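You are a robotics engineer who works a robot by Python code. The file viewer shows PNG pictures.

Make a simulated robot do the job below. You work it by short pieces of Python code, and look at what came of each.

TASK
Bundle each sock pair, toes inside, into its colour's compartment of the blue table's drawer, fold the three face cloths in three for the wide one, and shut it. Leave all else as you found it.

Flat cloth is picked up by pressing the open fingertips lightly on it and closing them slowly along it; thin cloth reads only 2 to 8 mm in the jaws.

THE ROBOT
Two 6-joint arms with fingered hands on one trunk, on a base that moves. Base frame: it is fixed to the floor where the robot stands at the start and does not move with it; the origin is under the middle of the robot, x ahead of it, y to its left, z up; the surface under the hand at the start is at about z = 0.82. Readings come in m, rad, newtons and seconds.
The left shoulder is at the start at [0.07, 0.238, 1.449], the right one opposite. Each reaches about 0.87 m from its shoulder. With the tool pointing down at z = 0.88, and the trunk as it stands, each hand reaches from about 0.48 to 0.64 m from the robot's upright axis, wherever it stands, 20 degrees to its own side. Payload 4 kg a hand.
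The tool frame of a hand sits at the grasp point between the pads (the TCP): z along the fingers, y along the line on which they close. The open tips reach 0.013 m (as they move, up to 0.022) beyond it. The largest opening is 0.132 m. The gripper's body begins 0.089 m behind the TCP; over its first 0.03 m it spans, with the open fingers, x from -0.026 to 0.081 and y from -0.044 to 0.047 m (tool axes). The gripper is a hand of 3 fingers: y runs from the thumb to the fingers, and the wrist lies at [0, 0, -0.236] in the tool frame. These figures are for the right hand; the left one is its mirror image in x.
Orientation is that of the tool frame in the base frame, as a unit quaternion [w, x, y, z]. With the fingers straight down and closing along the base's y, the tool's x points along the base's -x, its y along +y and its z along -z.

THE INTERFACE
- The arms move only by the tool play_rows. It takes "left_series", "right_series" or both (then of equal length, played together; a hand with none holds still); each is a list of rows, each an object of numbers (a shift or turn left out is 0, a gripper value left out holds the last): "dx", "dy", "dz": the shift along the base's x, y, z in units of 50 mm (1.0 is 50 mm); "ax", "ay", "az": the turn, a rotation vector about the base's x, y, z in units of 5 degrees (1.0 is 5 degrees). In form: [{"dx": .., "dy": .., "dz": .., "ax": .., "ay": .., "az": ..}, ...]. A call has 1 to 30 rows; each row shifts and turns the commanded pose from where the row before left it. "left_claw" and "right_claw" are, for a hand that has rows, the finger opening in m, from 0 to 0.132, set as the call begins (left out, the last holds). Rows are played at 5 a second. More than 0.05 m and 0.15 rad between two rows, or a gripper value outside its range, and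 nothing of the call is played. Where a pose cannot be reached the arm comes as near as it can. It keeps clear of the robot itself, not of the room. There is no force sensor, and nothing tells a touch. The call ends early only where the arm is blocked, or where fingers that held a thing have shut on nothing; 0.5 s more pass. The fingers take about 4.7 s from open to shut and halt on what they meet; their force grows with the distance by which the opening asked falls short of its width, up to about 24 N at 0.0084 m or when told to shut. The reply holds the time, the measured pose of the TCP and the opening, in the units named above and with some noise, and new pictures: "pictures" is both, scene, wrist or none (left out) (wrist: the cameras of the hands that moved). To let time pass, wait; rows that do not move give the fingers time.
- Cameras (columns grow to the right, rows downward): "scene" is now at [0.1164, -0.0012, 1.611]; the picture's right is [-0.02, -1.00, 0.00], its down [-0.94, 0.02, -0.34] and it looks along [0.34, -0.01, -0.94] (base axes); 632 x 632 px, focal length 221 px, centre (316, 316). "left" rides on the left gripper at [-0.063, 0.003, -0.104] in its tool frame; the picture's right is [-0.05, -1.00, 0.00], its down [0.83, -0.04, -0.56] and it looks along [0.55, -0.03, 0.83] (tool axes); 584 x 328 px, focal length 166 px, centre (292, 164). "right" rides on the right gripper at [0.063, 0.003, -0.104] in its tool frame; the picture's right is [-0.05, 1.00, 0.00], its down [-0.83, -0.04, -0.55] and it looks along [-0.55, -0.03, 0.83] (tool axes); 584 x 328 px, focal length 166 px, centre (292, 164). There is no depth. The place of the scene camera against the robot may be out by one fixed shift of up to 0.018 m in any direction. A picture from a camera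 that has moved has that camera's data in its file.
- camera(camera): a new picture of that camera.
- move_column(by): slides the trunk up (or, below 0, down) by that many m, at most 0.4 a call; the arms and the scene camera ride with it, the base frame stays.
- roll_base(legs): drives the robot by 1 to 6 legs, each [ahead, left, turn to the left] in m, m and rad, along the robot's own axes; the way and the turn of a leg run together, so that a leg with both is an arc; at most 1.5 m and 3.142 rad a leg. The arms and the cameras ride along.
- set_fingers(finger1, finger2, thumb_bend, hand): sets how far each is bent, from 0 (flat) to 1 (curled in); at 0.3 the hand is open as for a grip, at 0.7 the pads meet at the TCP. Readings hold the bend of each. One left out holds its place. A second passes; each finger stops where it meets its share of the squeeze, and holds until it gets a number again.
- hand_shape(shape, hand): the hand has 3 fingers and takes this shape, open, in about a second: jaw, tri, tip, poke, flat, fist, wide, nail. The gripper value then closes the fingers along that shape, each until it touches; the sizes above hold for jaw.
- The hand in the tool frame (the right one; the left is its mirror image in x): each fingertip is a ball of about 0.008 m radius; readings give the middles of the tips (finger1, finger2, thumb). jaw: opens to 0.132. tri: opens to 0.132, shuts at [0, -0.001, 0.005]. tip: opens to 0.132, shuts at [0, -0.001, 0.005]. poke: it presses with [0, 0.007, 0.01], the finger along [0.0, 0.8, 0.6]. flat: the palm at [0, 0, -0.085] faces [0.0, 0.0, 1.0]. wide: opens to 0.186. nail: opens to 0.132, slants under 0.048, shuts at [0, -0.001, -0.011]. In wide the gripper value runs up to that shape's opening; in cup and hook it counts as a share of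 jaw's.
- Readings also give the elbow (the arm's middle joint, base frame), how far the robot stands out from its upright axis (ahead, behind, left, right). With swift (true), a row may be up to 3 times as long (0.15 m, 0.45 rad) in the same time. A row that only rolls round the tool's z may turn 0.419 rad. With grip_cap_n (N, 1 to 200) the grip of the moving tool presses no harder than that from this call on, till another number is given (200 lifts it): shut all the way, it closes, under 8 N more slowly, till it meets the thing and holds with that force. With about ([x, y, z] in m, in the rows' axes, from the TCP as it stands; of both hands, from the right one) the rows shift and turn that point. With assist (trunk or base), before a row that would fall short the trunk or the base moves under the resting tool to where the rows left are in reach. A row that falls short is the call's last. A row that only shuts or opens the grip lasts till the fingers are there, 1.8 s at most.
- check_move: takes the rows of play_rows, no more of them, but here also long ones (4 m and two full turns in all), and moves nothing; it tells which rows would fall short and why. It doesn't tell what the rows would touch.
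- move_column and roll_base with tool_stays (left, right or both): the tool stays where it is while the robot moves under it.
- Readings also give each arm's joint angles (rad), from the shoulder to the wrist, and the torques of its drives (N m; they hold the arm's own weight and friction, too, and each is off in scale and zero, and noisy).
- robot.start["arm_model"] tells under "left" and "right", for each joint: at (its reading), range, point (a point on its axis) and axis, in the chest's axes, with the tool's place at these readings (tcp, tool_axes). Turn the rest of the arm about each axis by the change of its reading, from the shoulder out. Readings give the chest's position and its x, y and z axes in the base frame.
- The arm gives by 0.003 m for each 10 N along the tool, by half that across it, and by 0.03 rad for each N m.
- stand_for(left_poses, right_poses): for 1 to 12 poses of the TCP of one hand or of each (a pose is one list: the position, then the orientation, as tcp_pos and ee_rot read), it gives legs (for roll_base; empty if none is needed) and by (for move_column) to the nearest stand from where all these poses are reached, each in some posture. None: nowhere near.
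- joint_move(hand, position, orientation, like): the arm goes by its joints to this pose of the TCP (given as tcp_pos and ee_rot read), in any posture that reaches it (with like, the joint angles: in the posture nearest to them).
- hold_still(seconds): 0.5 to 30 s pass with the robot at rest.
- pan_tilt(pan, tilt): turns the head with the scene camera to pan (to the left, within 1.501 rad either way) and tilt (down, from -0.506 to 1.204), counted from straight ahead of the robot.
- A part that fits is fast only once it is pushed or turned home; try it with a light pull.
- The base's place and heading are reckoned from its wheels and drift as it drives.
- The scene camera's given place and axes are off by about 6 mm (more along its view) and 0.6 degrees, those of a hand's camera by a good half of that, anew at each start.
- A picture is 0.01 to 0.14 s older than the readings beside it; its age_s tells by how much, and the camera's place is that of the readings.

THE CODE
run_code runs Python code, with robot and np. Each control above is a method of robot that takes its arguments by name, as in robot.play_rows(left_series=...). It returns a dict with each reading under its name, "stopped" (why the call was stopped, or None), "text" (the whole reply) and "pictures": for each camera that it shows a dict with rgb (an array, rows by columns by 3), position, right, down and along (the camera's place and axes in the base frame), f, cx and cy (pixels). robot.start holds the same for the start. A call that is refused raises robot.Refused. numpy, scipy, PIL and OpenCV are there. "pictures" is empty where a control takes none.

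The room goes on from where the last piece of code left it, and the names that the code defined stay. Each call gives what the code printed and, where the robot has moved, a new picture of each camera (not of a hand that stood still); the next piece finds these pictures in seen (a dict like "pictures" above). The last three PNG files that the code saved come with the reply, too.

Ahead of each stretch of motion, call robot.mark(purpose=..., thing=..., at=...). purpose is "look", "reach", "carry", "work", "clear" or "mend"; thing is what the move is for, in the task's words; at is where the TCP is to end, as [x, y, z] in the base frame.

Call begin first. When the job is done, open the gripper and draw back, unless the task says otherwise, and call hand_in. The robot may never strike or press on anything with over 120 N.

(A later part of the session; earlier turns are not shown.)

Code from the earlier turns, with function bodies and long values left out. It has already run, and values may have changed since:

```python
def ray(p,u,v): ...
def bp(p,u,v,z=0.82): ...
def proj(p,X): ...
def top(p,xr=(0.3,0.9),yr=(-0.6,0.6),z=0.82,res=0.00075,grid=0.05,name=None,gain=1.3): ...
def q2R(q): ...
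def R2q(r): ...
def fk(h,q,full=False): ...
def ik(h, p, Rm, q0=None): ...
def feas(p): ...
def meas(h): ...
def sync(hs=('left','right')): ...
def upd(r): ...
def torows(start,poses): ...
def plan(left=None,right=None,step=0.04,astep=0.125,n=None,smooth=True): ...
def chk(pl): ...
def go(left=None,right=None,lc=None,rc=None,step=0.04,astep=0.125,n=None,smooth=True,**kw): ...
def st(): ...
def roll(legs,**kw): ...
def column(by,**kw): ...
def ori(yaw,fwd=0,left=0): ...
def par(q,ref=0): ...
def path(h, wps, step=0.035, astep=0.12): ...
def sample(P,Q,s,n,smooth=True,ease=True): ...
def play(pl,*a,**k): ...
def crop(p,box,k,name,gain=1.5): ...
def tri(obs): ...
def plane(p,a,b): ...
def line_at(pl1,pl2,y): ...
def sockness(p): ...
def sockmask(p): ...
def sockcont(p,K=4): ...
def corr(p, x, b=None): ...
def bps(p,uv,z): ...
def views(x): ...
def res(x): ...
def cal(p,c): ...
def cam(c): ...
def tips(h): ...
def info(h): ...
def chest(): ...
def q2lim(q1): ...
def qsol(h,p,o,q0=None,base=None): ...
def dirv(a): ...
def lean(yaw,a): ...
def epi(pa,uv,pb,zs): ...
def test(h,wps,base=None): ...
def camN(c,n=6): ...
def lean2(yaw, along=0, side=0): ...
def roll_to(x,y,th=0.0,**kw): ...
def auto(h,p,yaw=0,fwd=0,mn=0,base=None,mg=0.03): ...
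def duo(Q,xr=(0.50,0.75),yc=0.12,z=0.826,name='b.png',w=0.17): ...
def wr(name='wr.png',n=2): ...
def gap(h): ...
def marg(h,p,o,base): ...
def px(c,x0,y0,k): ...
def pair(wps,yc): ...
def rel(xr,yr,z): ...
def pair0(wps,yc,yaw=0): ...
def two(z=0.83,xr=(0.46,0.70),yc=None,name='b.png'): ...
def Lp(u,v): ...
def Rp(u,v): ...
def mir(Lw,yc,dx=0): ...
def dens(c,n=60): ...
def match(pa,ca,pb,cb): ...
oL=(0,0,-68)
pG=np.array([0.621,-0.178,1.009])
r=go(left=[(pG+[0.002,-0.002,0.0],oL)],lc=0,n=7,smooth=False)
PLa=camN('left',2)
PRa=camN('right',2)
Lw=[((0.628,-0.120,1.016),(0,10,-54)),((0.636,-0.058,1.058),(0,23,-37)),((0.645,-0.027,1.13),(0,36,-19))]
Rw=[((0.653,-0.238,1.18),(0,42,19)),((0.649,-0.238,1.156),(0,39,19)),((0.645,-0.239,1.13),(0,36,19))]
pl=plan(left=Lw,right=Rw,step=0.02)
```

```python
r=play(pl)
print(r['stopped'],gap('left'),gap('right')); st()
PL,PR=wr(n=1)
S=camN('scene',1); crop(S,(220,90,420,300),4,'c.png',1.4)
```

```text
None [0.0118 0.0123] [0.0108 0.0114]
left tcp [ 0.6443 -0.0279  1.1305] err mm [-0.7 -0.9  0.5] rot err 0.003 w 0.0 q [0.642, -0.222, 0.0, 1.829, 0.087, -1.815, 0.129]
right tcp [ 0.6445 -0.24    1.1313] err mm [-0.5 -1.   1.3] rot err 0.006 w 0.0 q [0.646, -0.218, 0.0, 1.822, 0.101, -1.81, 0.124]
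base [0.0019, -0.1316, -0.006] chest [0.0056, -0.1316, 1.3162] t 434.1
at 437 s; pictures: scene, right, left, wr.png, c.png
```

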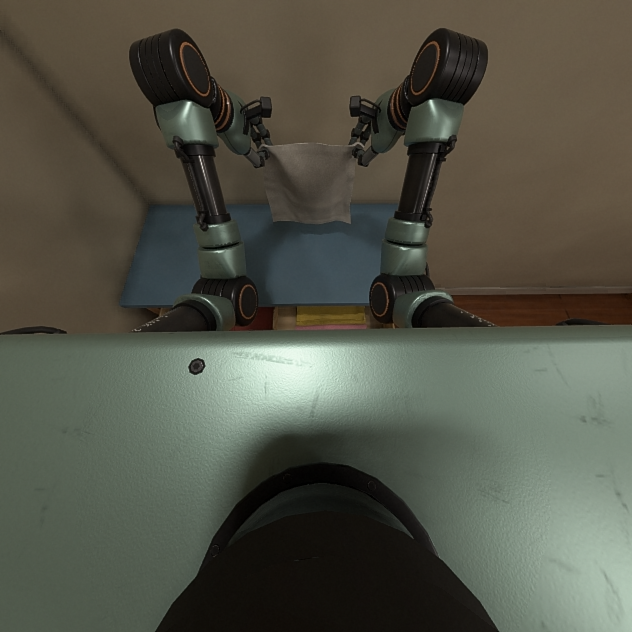

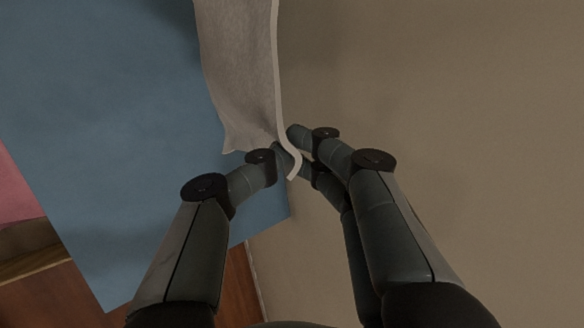

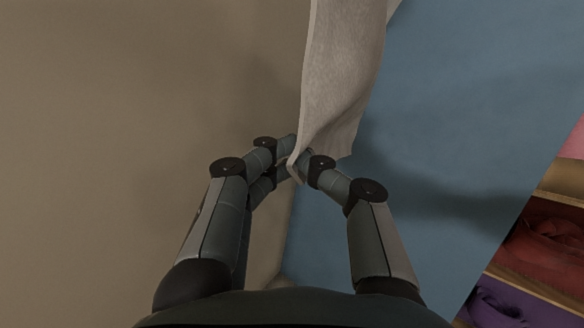

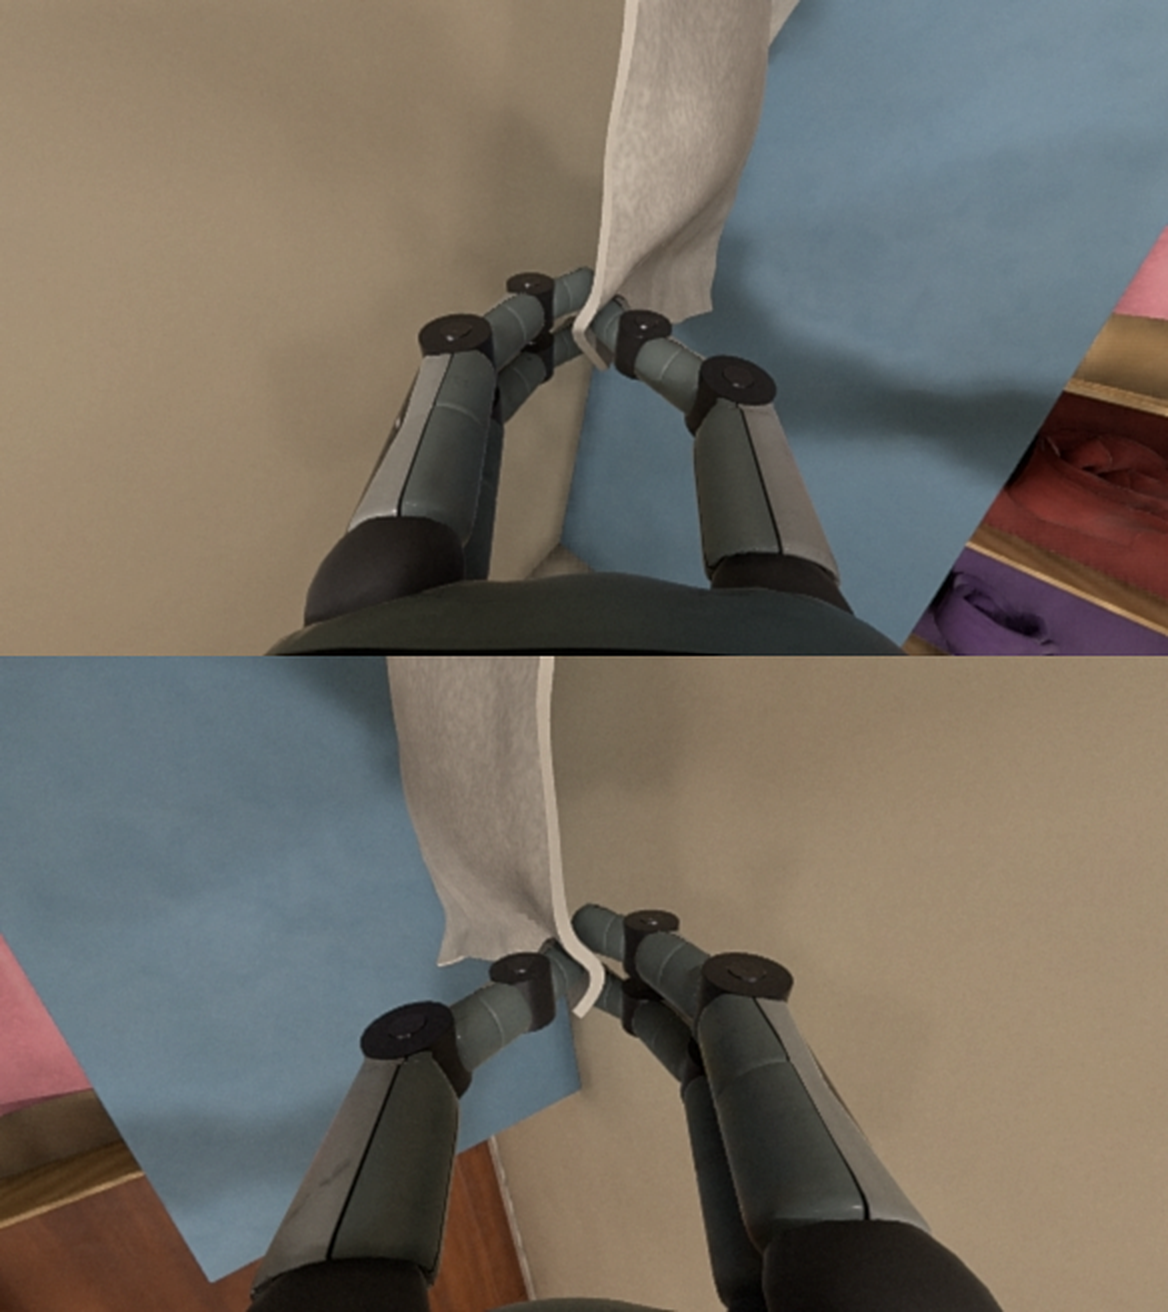

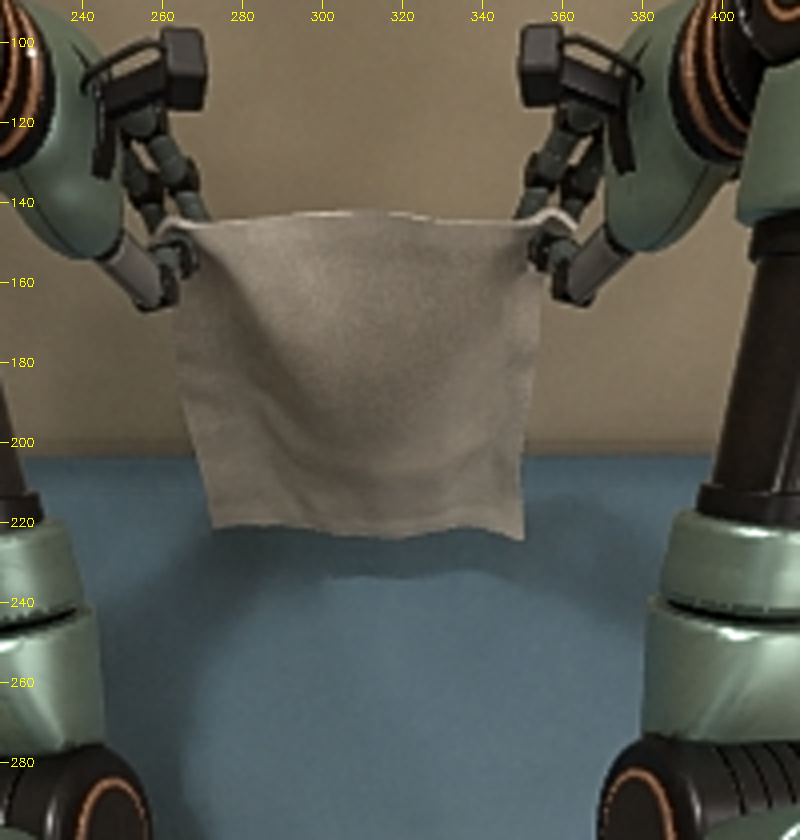

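```python
for x in [0.64,0.655,0.67]:
    out=[]
    for c in [(213,528),(370,536),(524,541)]:
        u,v=220+c[0]/4-.5,90+c[1]/4-.5
        a=bp(S,u,v,0.8); b_=bp(S,u,v,0.95); t=(x-a[0])/(b_[0]-a[0]); out.append(np.round(a+t*(b_-a),3).tolist())
    print(out)
yc=-0.1335
wps=[(0.695,0.109,1.10,33,15),(0.70,0.1095,1.075,30,14),(0.675,0.1095,1.048,26,15),(0.575,0.1095,0.968,14,21),(0.472,0.1095,0.914,6,27)]
P=pair0(wps,yc)
for (p,o),(p2,o2) in zip(P['left'],P['right']): print(marg('left',p,o,None),marg('right',p2,o2,None))
pl1=plan(**pair0(wps[:1],yc),n=7); print(chk(pl1))
```

```text
[[0.64, -0.01, 0.908], [0.64, -0.136, 0.896], [0.64, -0.264, 0.887]]
[[0.655, -0.006, 0.892], [0.655, -0.136, 0.88], [0.655, -0.268, 0.871]]
[[0.67, -0.003, 0.876], [0.67, -0.136, 0.864], [0.67, -0.272, 0.855]]
(0.094, 1.53, -1.69, 0.0) (0.086, 1.52, -1.68, 0.0)
(0.096, 1.44, -1.66, 0.0) (0.097, 1.43, -1.66, 0.0)
(0.095, 1.49, -1.71, 0.0) (0.085, 1.48, -1.71, 0.0)
(0.057, 1.69, -1.85, 0.0) (0.057, 1.68, -1.85, 0.0)
(0.079, 1.88, -1.9, 0.0) (0.079, 1.88, -1.9, 0.0)
True
at 437 s; pictures: scene
```

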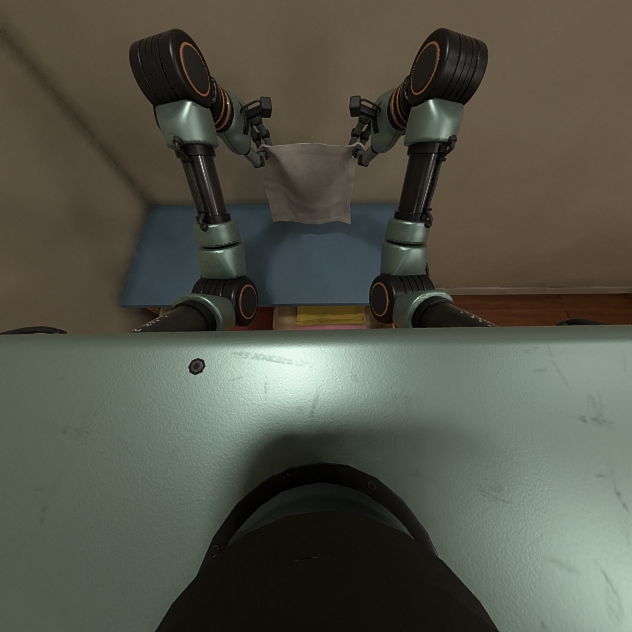

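```python
robot.mark(purpose='work',thing='white face cloth: lay it out flat',at=[0.472,yc+0.1095,0.914])
wps=[(0.70,0.109,1.105,34,15),(0.715,0.1095,1.078,31,14),(0.672,0.1095,1.058,27,15),(0.575,0.1095,0.973,14,21),(0.472,0.1095,0.914,6,27)]
r=go(**pair0(wps,yc),step=0.018)
print(r['stopped'],gap('left'),gap('right')); st()
PL,PR=wr(n=2)
S=camN('scene',3); top(S,(0.38,0.76),(-0.36,0.10),0.825,0.0005,0.05,'top.png',1.3)
```

```text
None [0.0111 0.0123] [0.0108 0.0099]
left tcp [ 0.4719 -0.0253  0.9139] err mm [-0.1 -1.3 -0.1] rot err 0.006 w 0.0 q [0.157, -0.093, 0.0, 1.895, 0.396, -1.906, 0.171]
right tcp [ 0.4717 -0.2434  0.9156] err mm [-0.3 -0.4  1.6] rot err 0.005 w 0.0 q [0.164, -0.082, 0.0, 1.888, 0.415, -1.909, 0.176]
base [0.0019, -0.1316, -0.006] chest [0.0043, -0.1316, 1.3162] t 442.3
at 442 s; pictures: scene, right, left, wr.png, top.png
```

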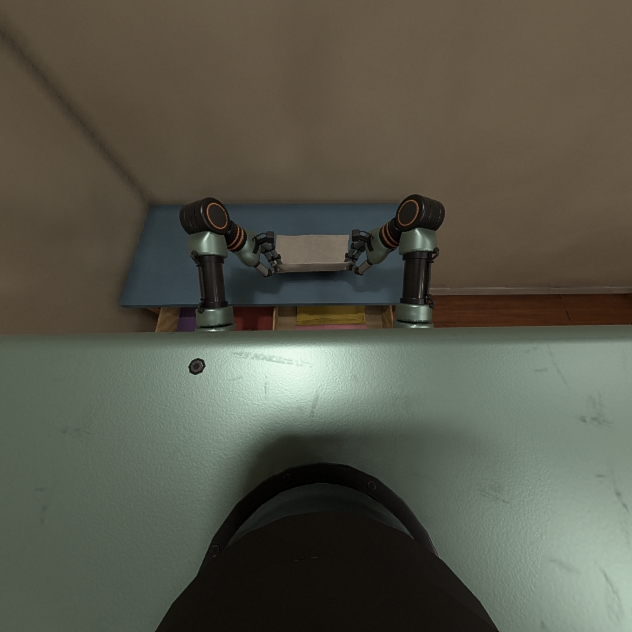

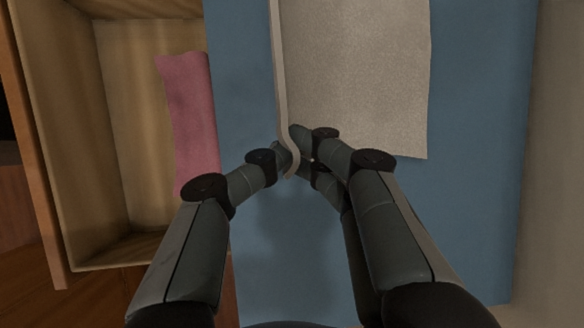

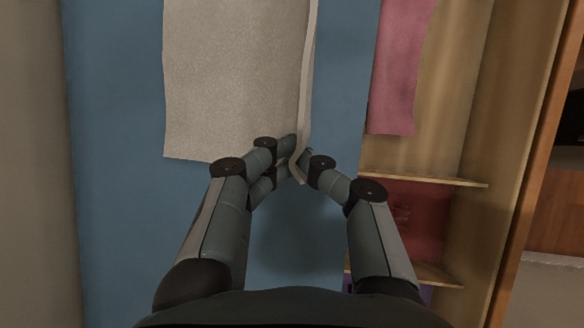

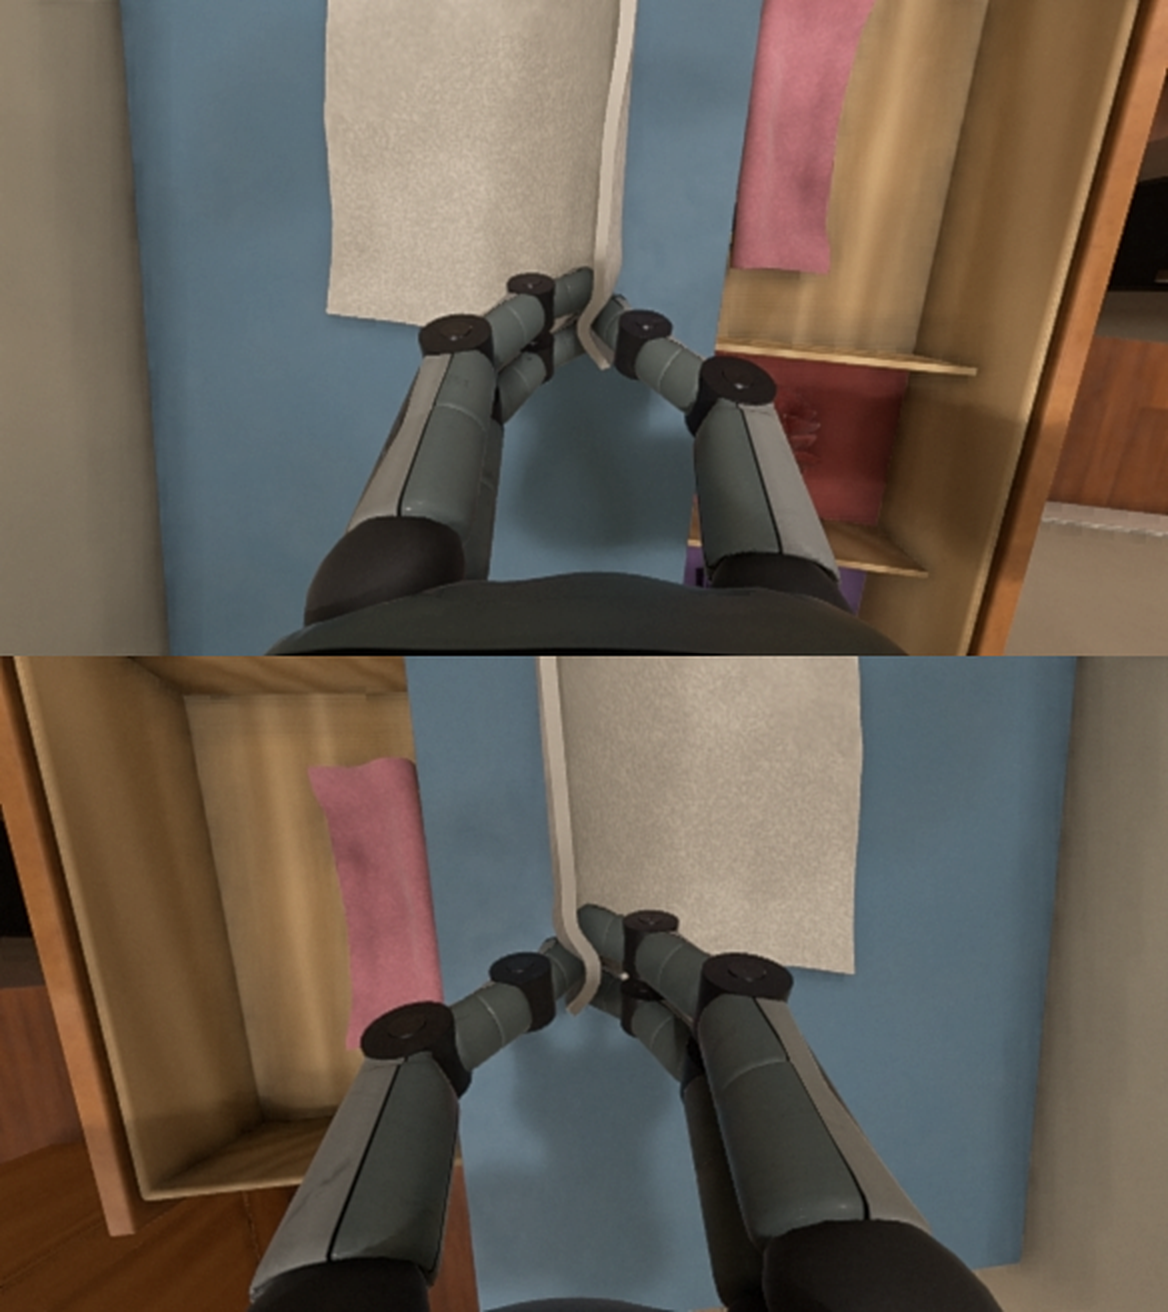

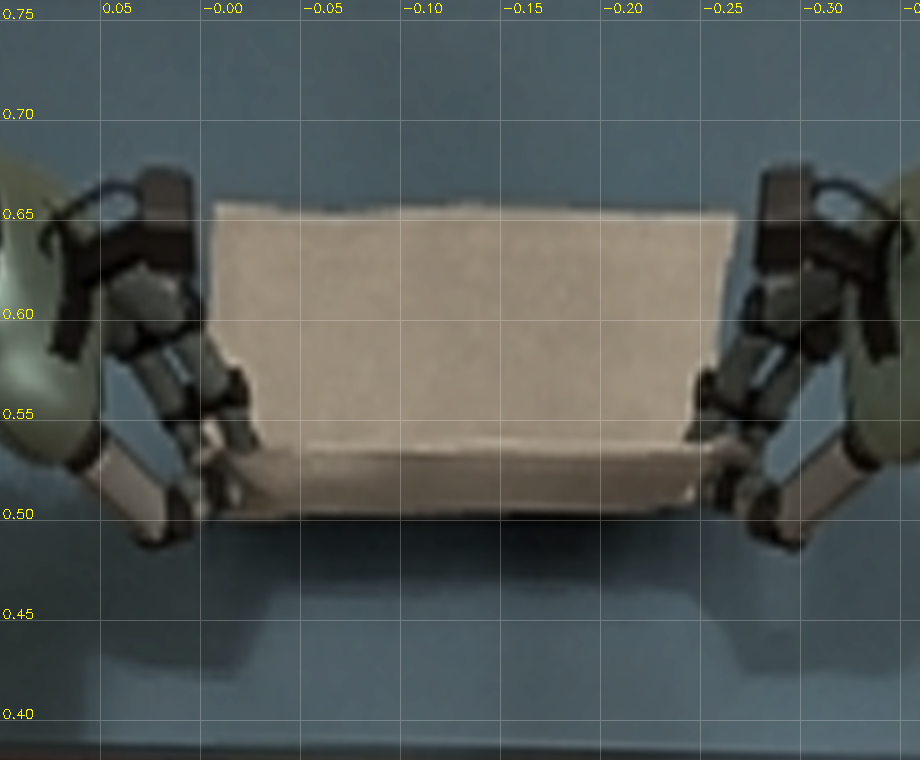

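```python
print('FL',np.round(bp(PL,327/2-.5,313/2-.5,0.825),4),'FR',np.round(bp(PR,853/2-.5,(973-656)/2-.5,0.825),4))
robot.mark(purpose='work',thing='white face cloth: fold the first third',at=[0.538,-0.021,0.858])
yc=-0.131
wps=[(0.488,0.1095,0.900,4,26),(0.514,0.1095,0.881,0,23),(0.537,0.1095,0.859,-4,19)]
P=pair0(wps,yc); P['right']=[((p[0]-0.004,p[1],p[2]),o) for p,o in P['right']]
for (p,o),(p2,o2) in zip(P['left'],P['right']): print(marg('left',p,o,None),marg('right',p2,o2,None))
r=go(**P,step=0.015)
print(r['stopped'],gap('left'),gap('right')); st()
PL,PR=camN('left',2),camN('right',2)
two(0.83,(0.44,0.68),yc)
S=camN('scene',3); top(S,(0.38,0.76),(-0.36,0.10),0.83,0.0005,0.05,'top.png',1.3)
```

```text
FL [ 0.66   -0.0067  0.825 ] FR [ 0.6546 -0.2661  0.825 ]
(0.079, 1.77, -1.88, 0.0) (0.059, 1.77, -1.89, 0.0)
(0.081, 1.56, -1.87, 0.0) (0.058, 1.57, -1.87, 0.0)
(0.094, 1.33, -1.83, 0.0) (0.07, 1.33, -1.83, 0.0)
None [0.0111 0.0123] [0.0108 0.0099]
left tcp [ 0.5361 -0.0229  0.8592] err mm [-0.9 -1.4  0.2] rot err 0.005 w 0.0 q [0.44, -0.12, 0.0, 1.361, 0.23, -1.841, 0.117]
right tcp [ 0.5335 -0.2408  0.8599] err mm [ 0.5 -0.3  0.9] rot err 0.006 w 0.0 q [0.44, -0.131, 0.0, 1.358, 0.225, -1.847, 0.115]
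base [0.0019, -0.1316, -0.006] chest [0.0052, -0.1315, 1.3162] t 444.9
at 445 s; pictures: scene, right, left, b.png, top.png
```

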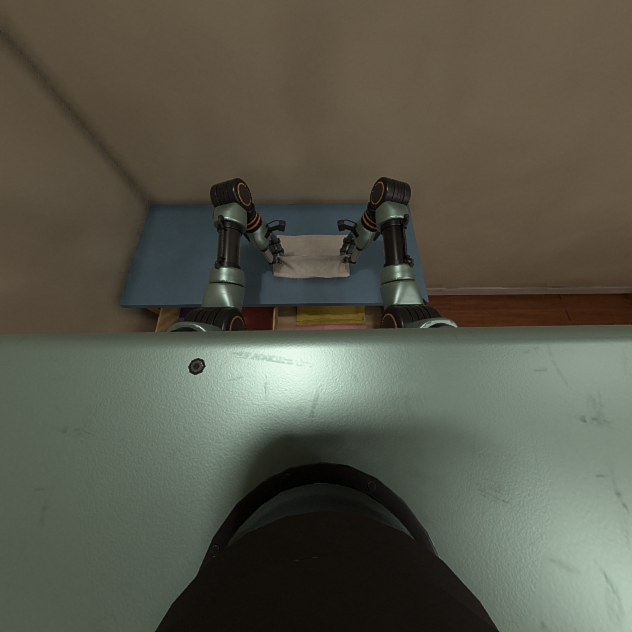

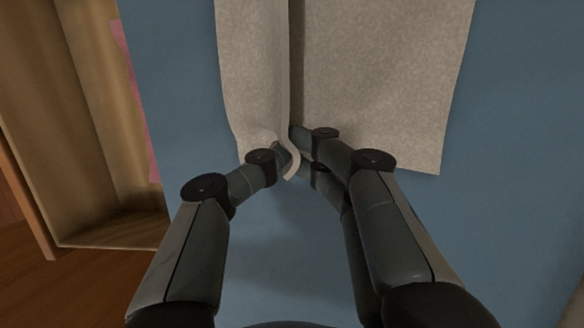

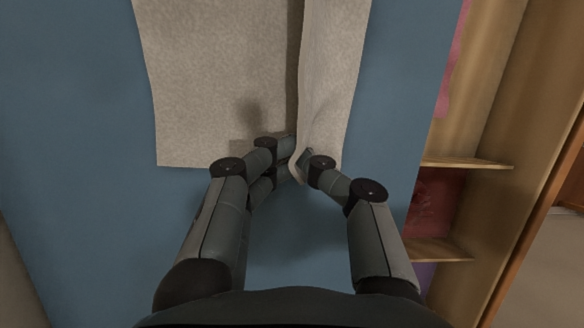

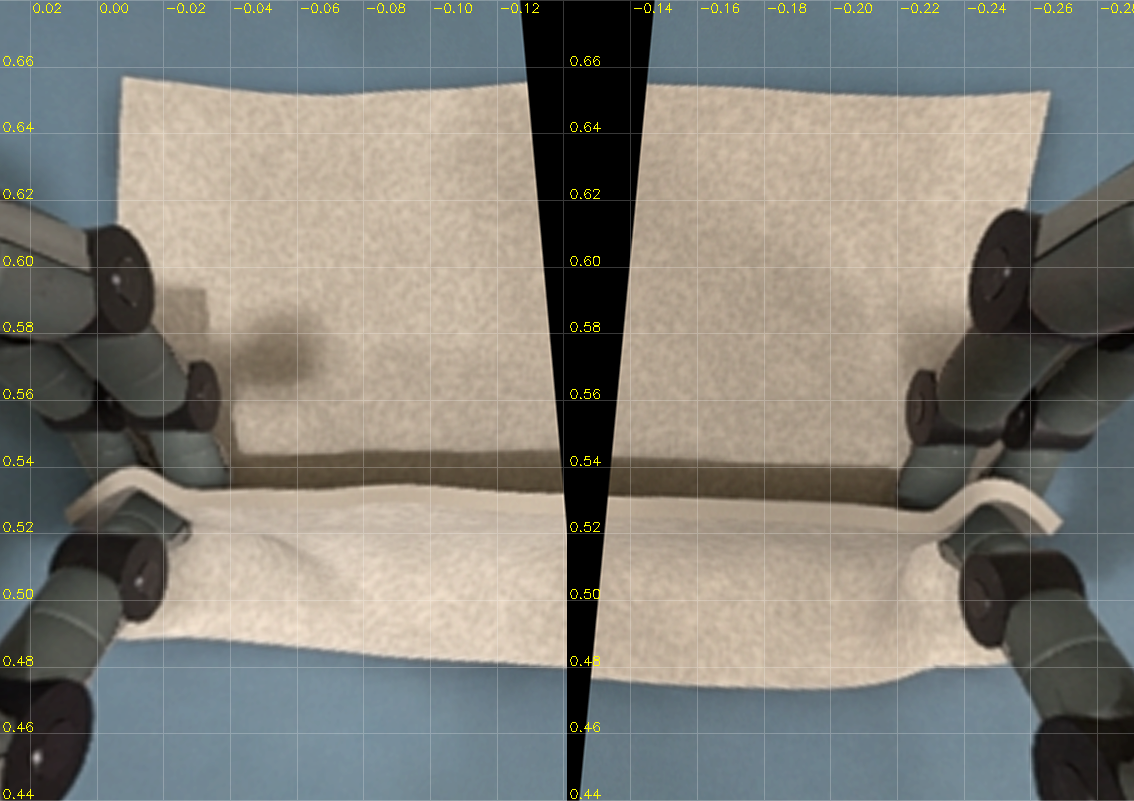

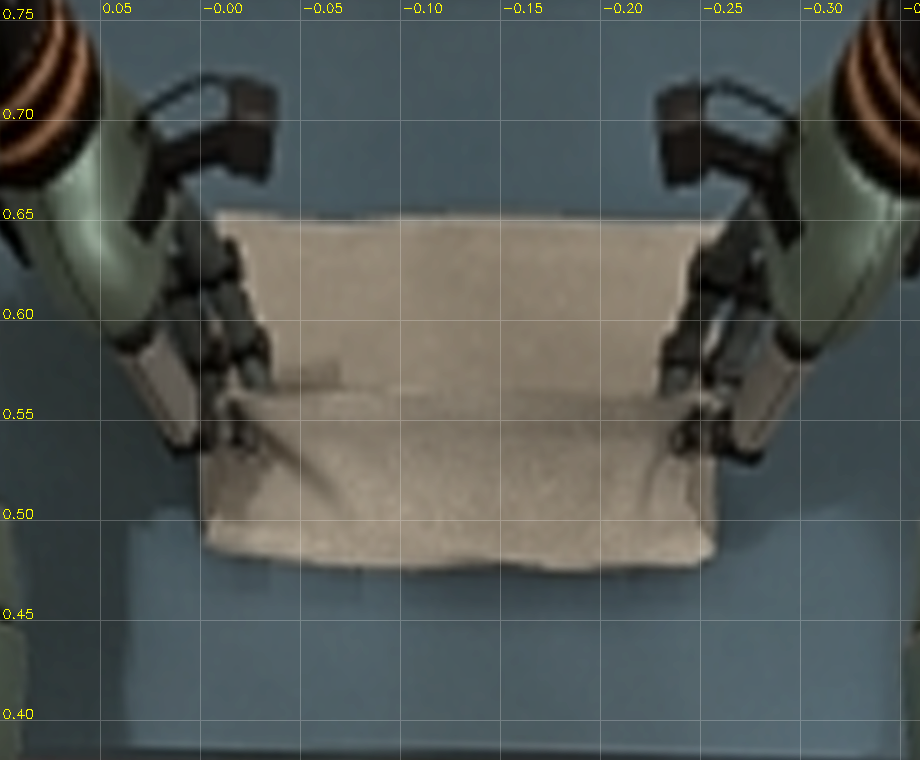

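```python
P=pair0([(0.567,0.109,0.861,-2,15)],yc); P['right']=[((p[0]-0.004,p[1],p[2]),o) for p,o in P['right']]
r=go(**P,lc=0.04,rc=0.04,n=7,smooth=False)
print(r['stopped'],gap('left'),gap('right'))
PL,PR=camN('left',2),camN('right',2)
two(0.83,(0.44,0.68),yc)
print(marg('left',(0.625,-0.027,0.834),(-2,0,-3),None),marg('right',(0.62,-0.243,0.834),(-6,0,3),None))
```

```text
None [0.0582 0.0577] [0.058  0.0584]
(0.08, 0.72, -1.51, 0.0) (0.076, 0.76, -1.53, 0.0)
at 447 s; pictures: scene, right, left, b.png
```

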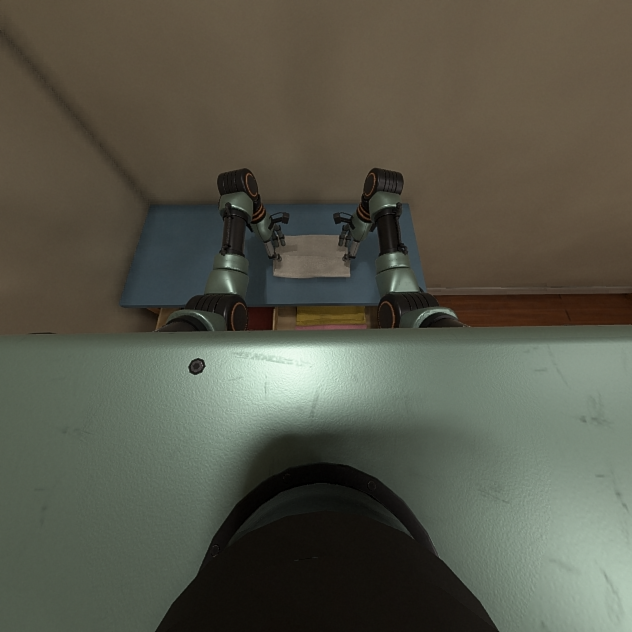

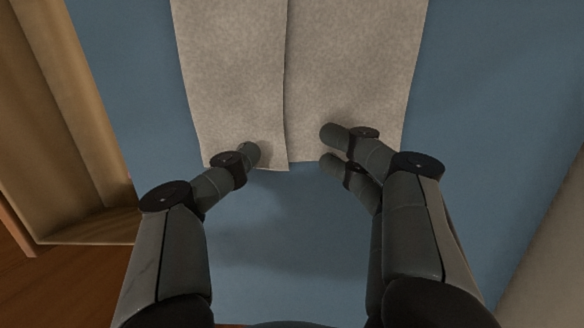

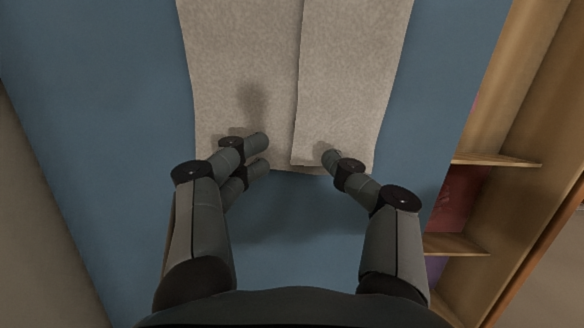

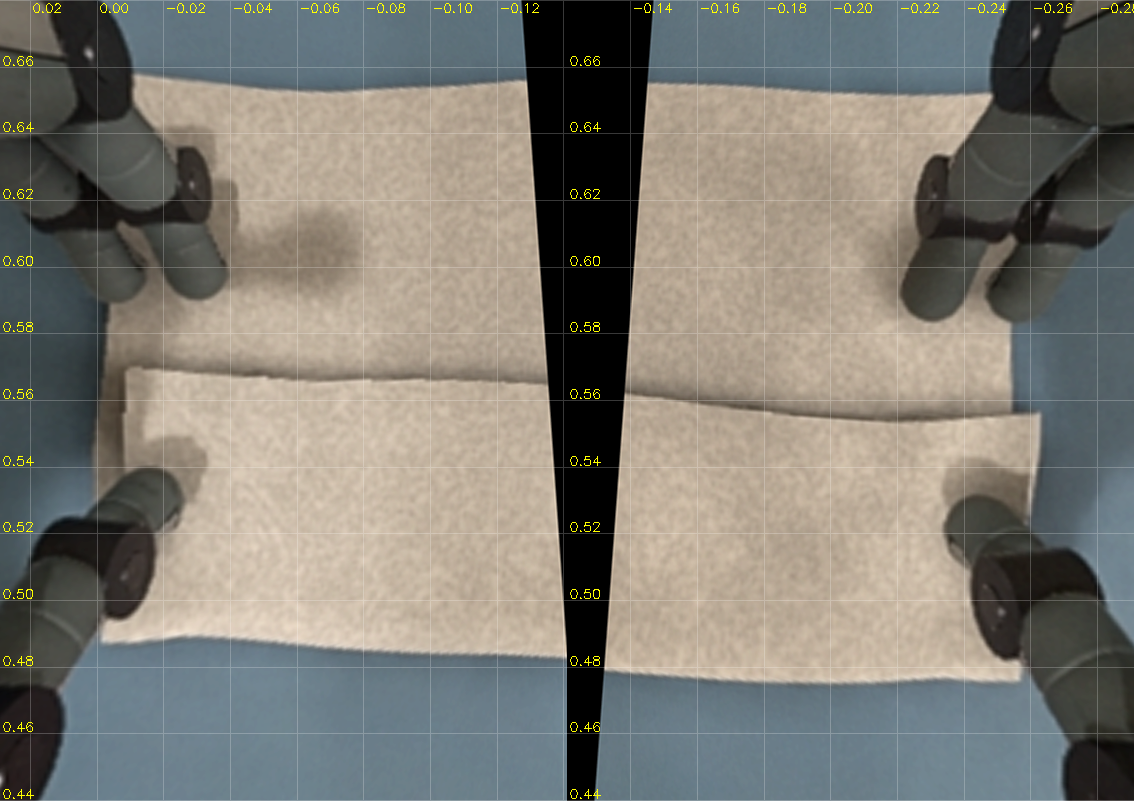

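```python
robot.mark(purpose='reach',thing='white face cloth, far corners',at=[0.6245,-0.026,0.834])
Lw=[((0.612,-0.0255,0.858),(-2,0,-6)),((0.6245,-0.0255,0.846),(-2,0,-3)),((0.6245,-0.0255,0.8338),(-2,0,-2.5))]
Rw=[((0.609,-0.241,0.858),(-6,0,6)),((0.621,-0.2415,0.846),(-7,0,3)),((0.621,-0.2415,0.8338),(-7,0,2.5))]
r=go(left=Lw,right=Rw,step=0.016)
print(r['stopped']); st()
for h in ['left','right']: print(np.round(tips(h),4))
PL,PR=wr('a.png',n=2)
```

```text
None
left tcp [ 0.6248 -0.0271  0.8362] err mm [ 0.3 -1.6  2.4] rot err 0.008 w 0.0407 q [0.764, -0.213, 0.0, 0.77, -0.113, -1.531, 0.119]
right tcp [ 0.6216 -0.2422  0.8367] err mm [ 0.6 -0.7  2.9] rot err 0.002 w 0.0403 q [0.761, -0.213, 0.0, 0.778, -0.108, -1.541, 0.267]
base [0.0019, -0.1316, -0.006] chest [0.0043, -0.1316, 1.3163] t 448.4
[[ 0.6527 -0.0396  0.8316]
 [ 0.6539 -0.0167  0.8316]
 [ 0.5959 -0.026   0.8323]]
[[ 0.6509 -0.2331  0.8319]
 [ 0.6483 -0.2573  0.8303]
 [ 0.5931 -0.2385  0.8328]]
at 448 s; pictures: scene, right, left, a.png
```

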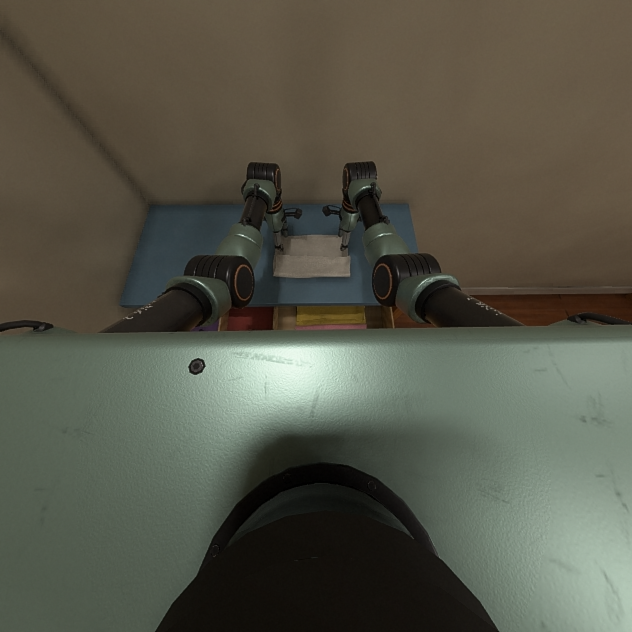

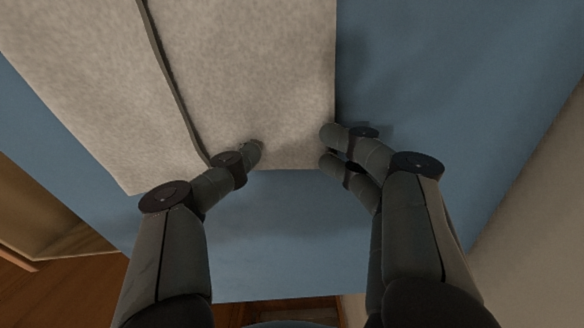

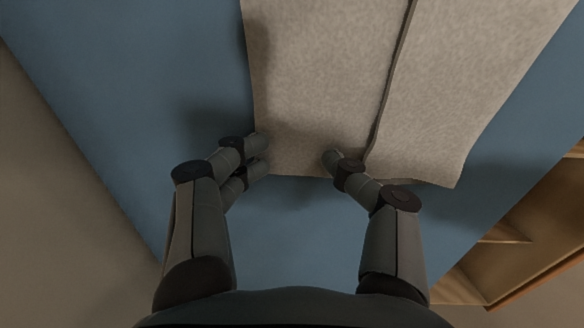

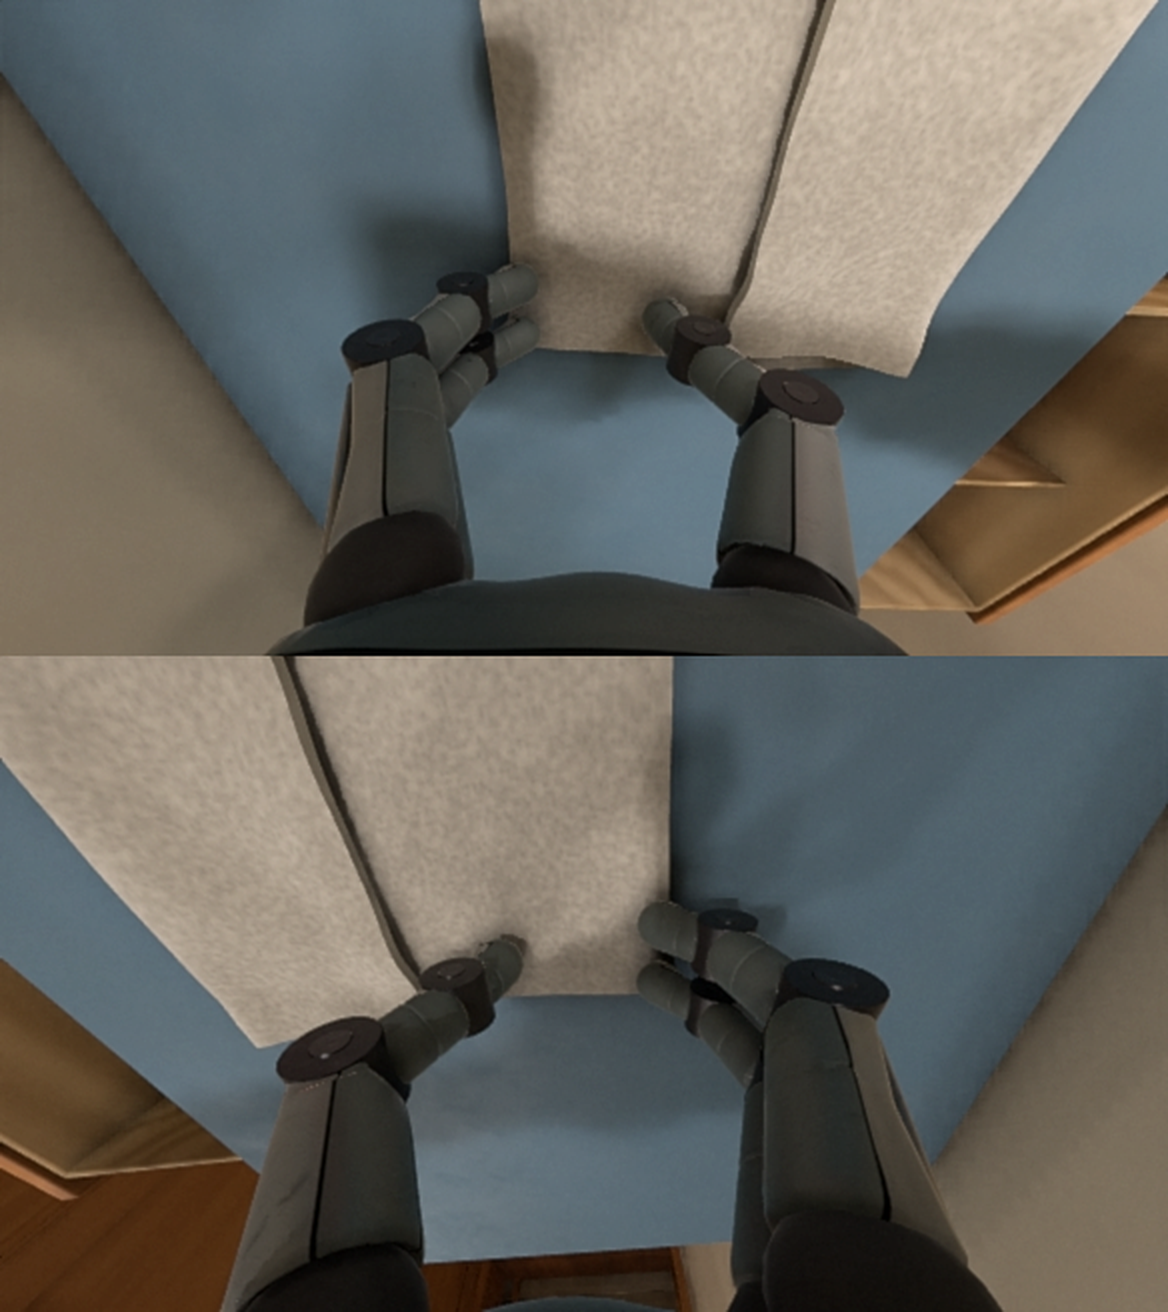

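```python
Lw=[((0.611,-0.025,0.8338),(-2,0,-3))]; Rw=[((0.6075,-0.240,0.8338),(-7,0,3))]
r=go(left=Lw,right=Rw,lc=0,rc=0,n=7,smooth=False)
print(r['stopped'],gap('left'),gap('right')); st()
for h in ['left','right']: print(np.round(tips(h),4))
PL,PR=wr(n=2)
S=camN('scene',3); top(S,(0.42,0.70),(-0.34,0.08),0.83,0.0004,0.05,'top.png',1.3)
```

```text
None [0.0175 0.0192] [0.0186 0.0208]
left tcp [ 0.6124 -0.0267  0.8374] err mm [ 1.4 -1.7  3.6] rot err 0.004 w 0.0 q [0.703, -0.218, 0.0, 0.88, -0.119, -1.581, 0.11]
right tcp [ 0.6096 -0.2409  0.8378] err mm [ 2.1 -0.9  4. ] rot err 0.01 w 0.0 q [0.689, -0.222, 0.0, 0.902, -0.12, -1.587, 0.258]
base [0.0019, -0.1316, -0.006] chest [0.0041, -0.1316, 1.3163] t 450.4
[[ 0.6195 -0.0395  0.8306]
 [ 0.6221 -0.0147  0.8299]
 [ 0.6024 -0.0267  0.8326]]
[[ 0.6192 -0.229   0.8315]
 [ 0.6181 -0.2548  0.8311]
 [ 0.5991 -0.2398  0.8312]]
at 451 s; pictures: scene, right, left, wr.png, top.png
```

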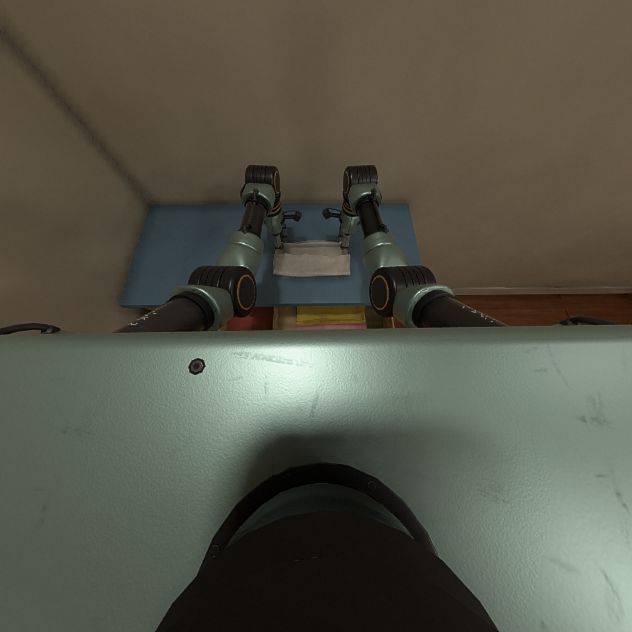

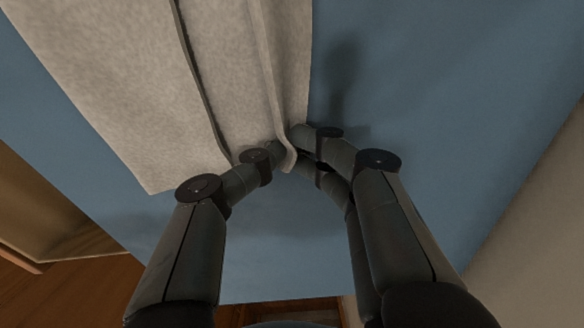

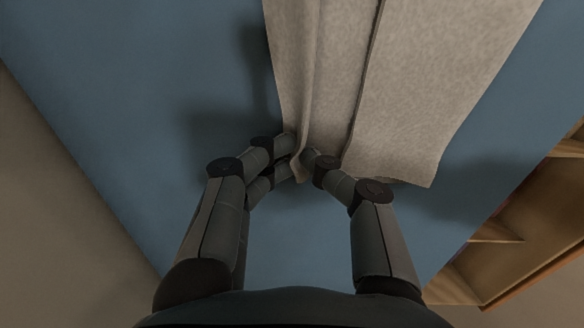

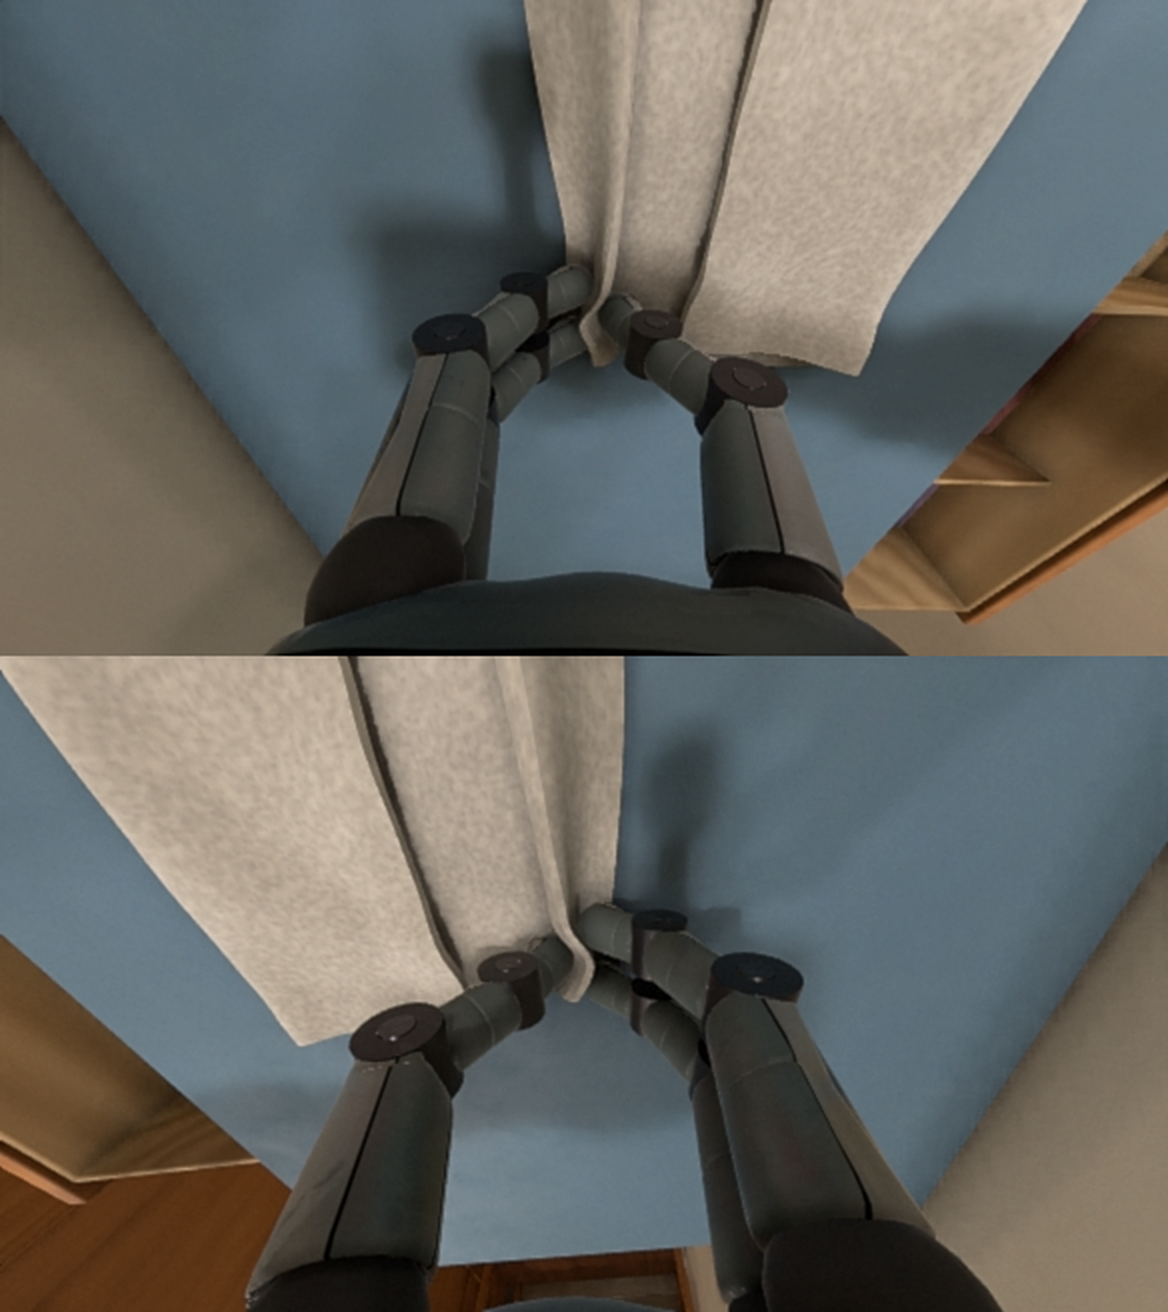

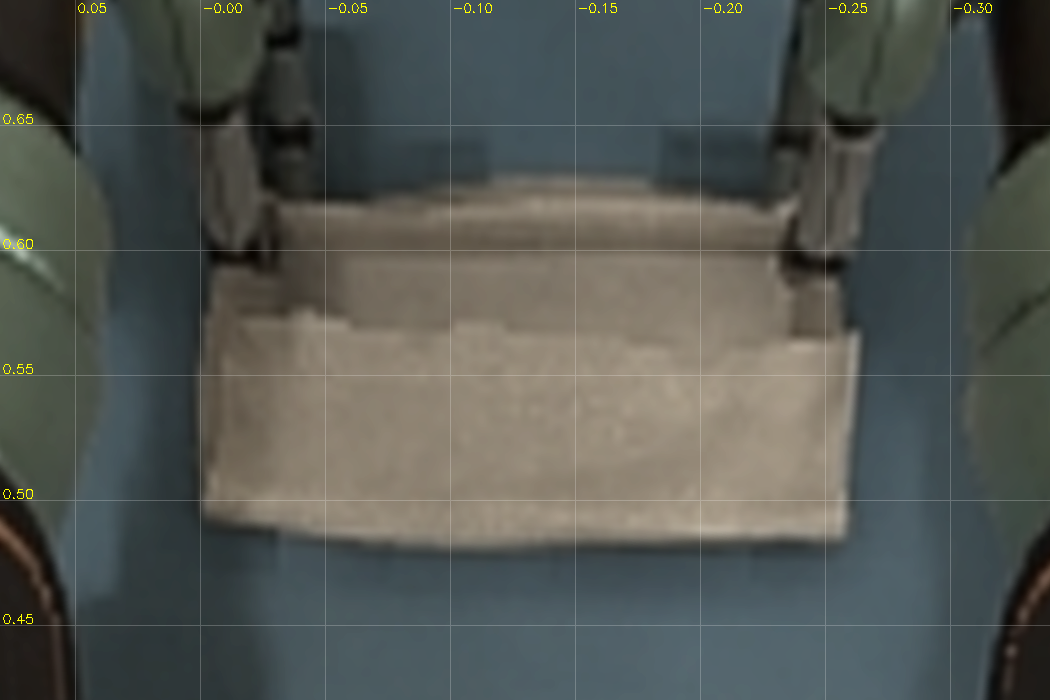

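```python
robot.mark(purpose='work',thing='white face cloth: fold the second third',at=[0.546,-0.022,0.859])
yc=-0.130
arc=[(0.607,0.003,0.856,8,-2.0,-6),(0.588,0.006,0.869,18,-2,-4),(0.566,0.009,0.868,27,-2,-3),(0.546,0.010,0.859,32,-2,-2)]
Lw=[];Rw=[]
for k,(x,dx,z,f,yl_,yr_) in enumerate(arc):
    yy=yc-0.002*(3-k)/3
    a=auto('left',(x,yy+0.107,z),yl_,f); b_=auto('right',(x-dx,yy-0.107,z),yr_,f)
    i=max(abs(a[1][2]),abs(b_[1][2]))
    Lw.append((a[0],(yl_,f,-i))); Rw.append((b_[0],(yr_,f,i))); print(x,z,f,i)
r=go(left=Lw,right=Rw,step=0.013)
print(r['stopped'],gap('left'),gap('right')); st()
for h in ['left','right']: print(np.round(tips(h),4))
PL,PR=wr(n=2)
S=camN('scene',3); top(S,(0.42,0.70),(-0.34,0.08),0.835,0.0004,0.05,'top.png',1.3)
```

```text
0.607 0.856 8 10.0
0.588 0.869 18 22.0
0.566 0.868 27 25.0
0.546 0.859 32 27.0
None [0.0136 0.0139] [0.0131 0.0148]
left tcp [ 0.5447 -0.0244  0.8594] err mm [-1.3 -1.4  0.4] rot err 0.006 w 0.0 q [0.017, -0.096, 0.0, 1.772, 0.38, -1.23, -0.077]
right tcp [ 0.5365 -0.2373  0.8606] err mm [ 0.5 -0.3  1.6] rot err 0.007 w 0.0 q [-0.002, -0.115, 0.0, 1.792, 0.375, -1.239, -0.019]
base [0.0019, -0.1316, -0.006] chest [0.0034, -0.1315, 1.3162] t 452.9
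[[ 0.5508 -0.0372  0.8628]
 [ 0.5541 -0.0151  0.8539]
 [ 0.5401 -0.0265  0.8521]]
[[ 0.5434 -0.2247  0.8635]
 [ 0.5457 -0.2467  0.8557]
 [ 0.5321 -0.2343  0.8534]]
at 453 s; pictures: scene, right, left, wr.png, top.png
```

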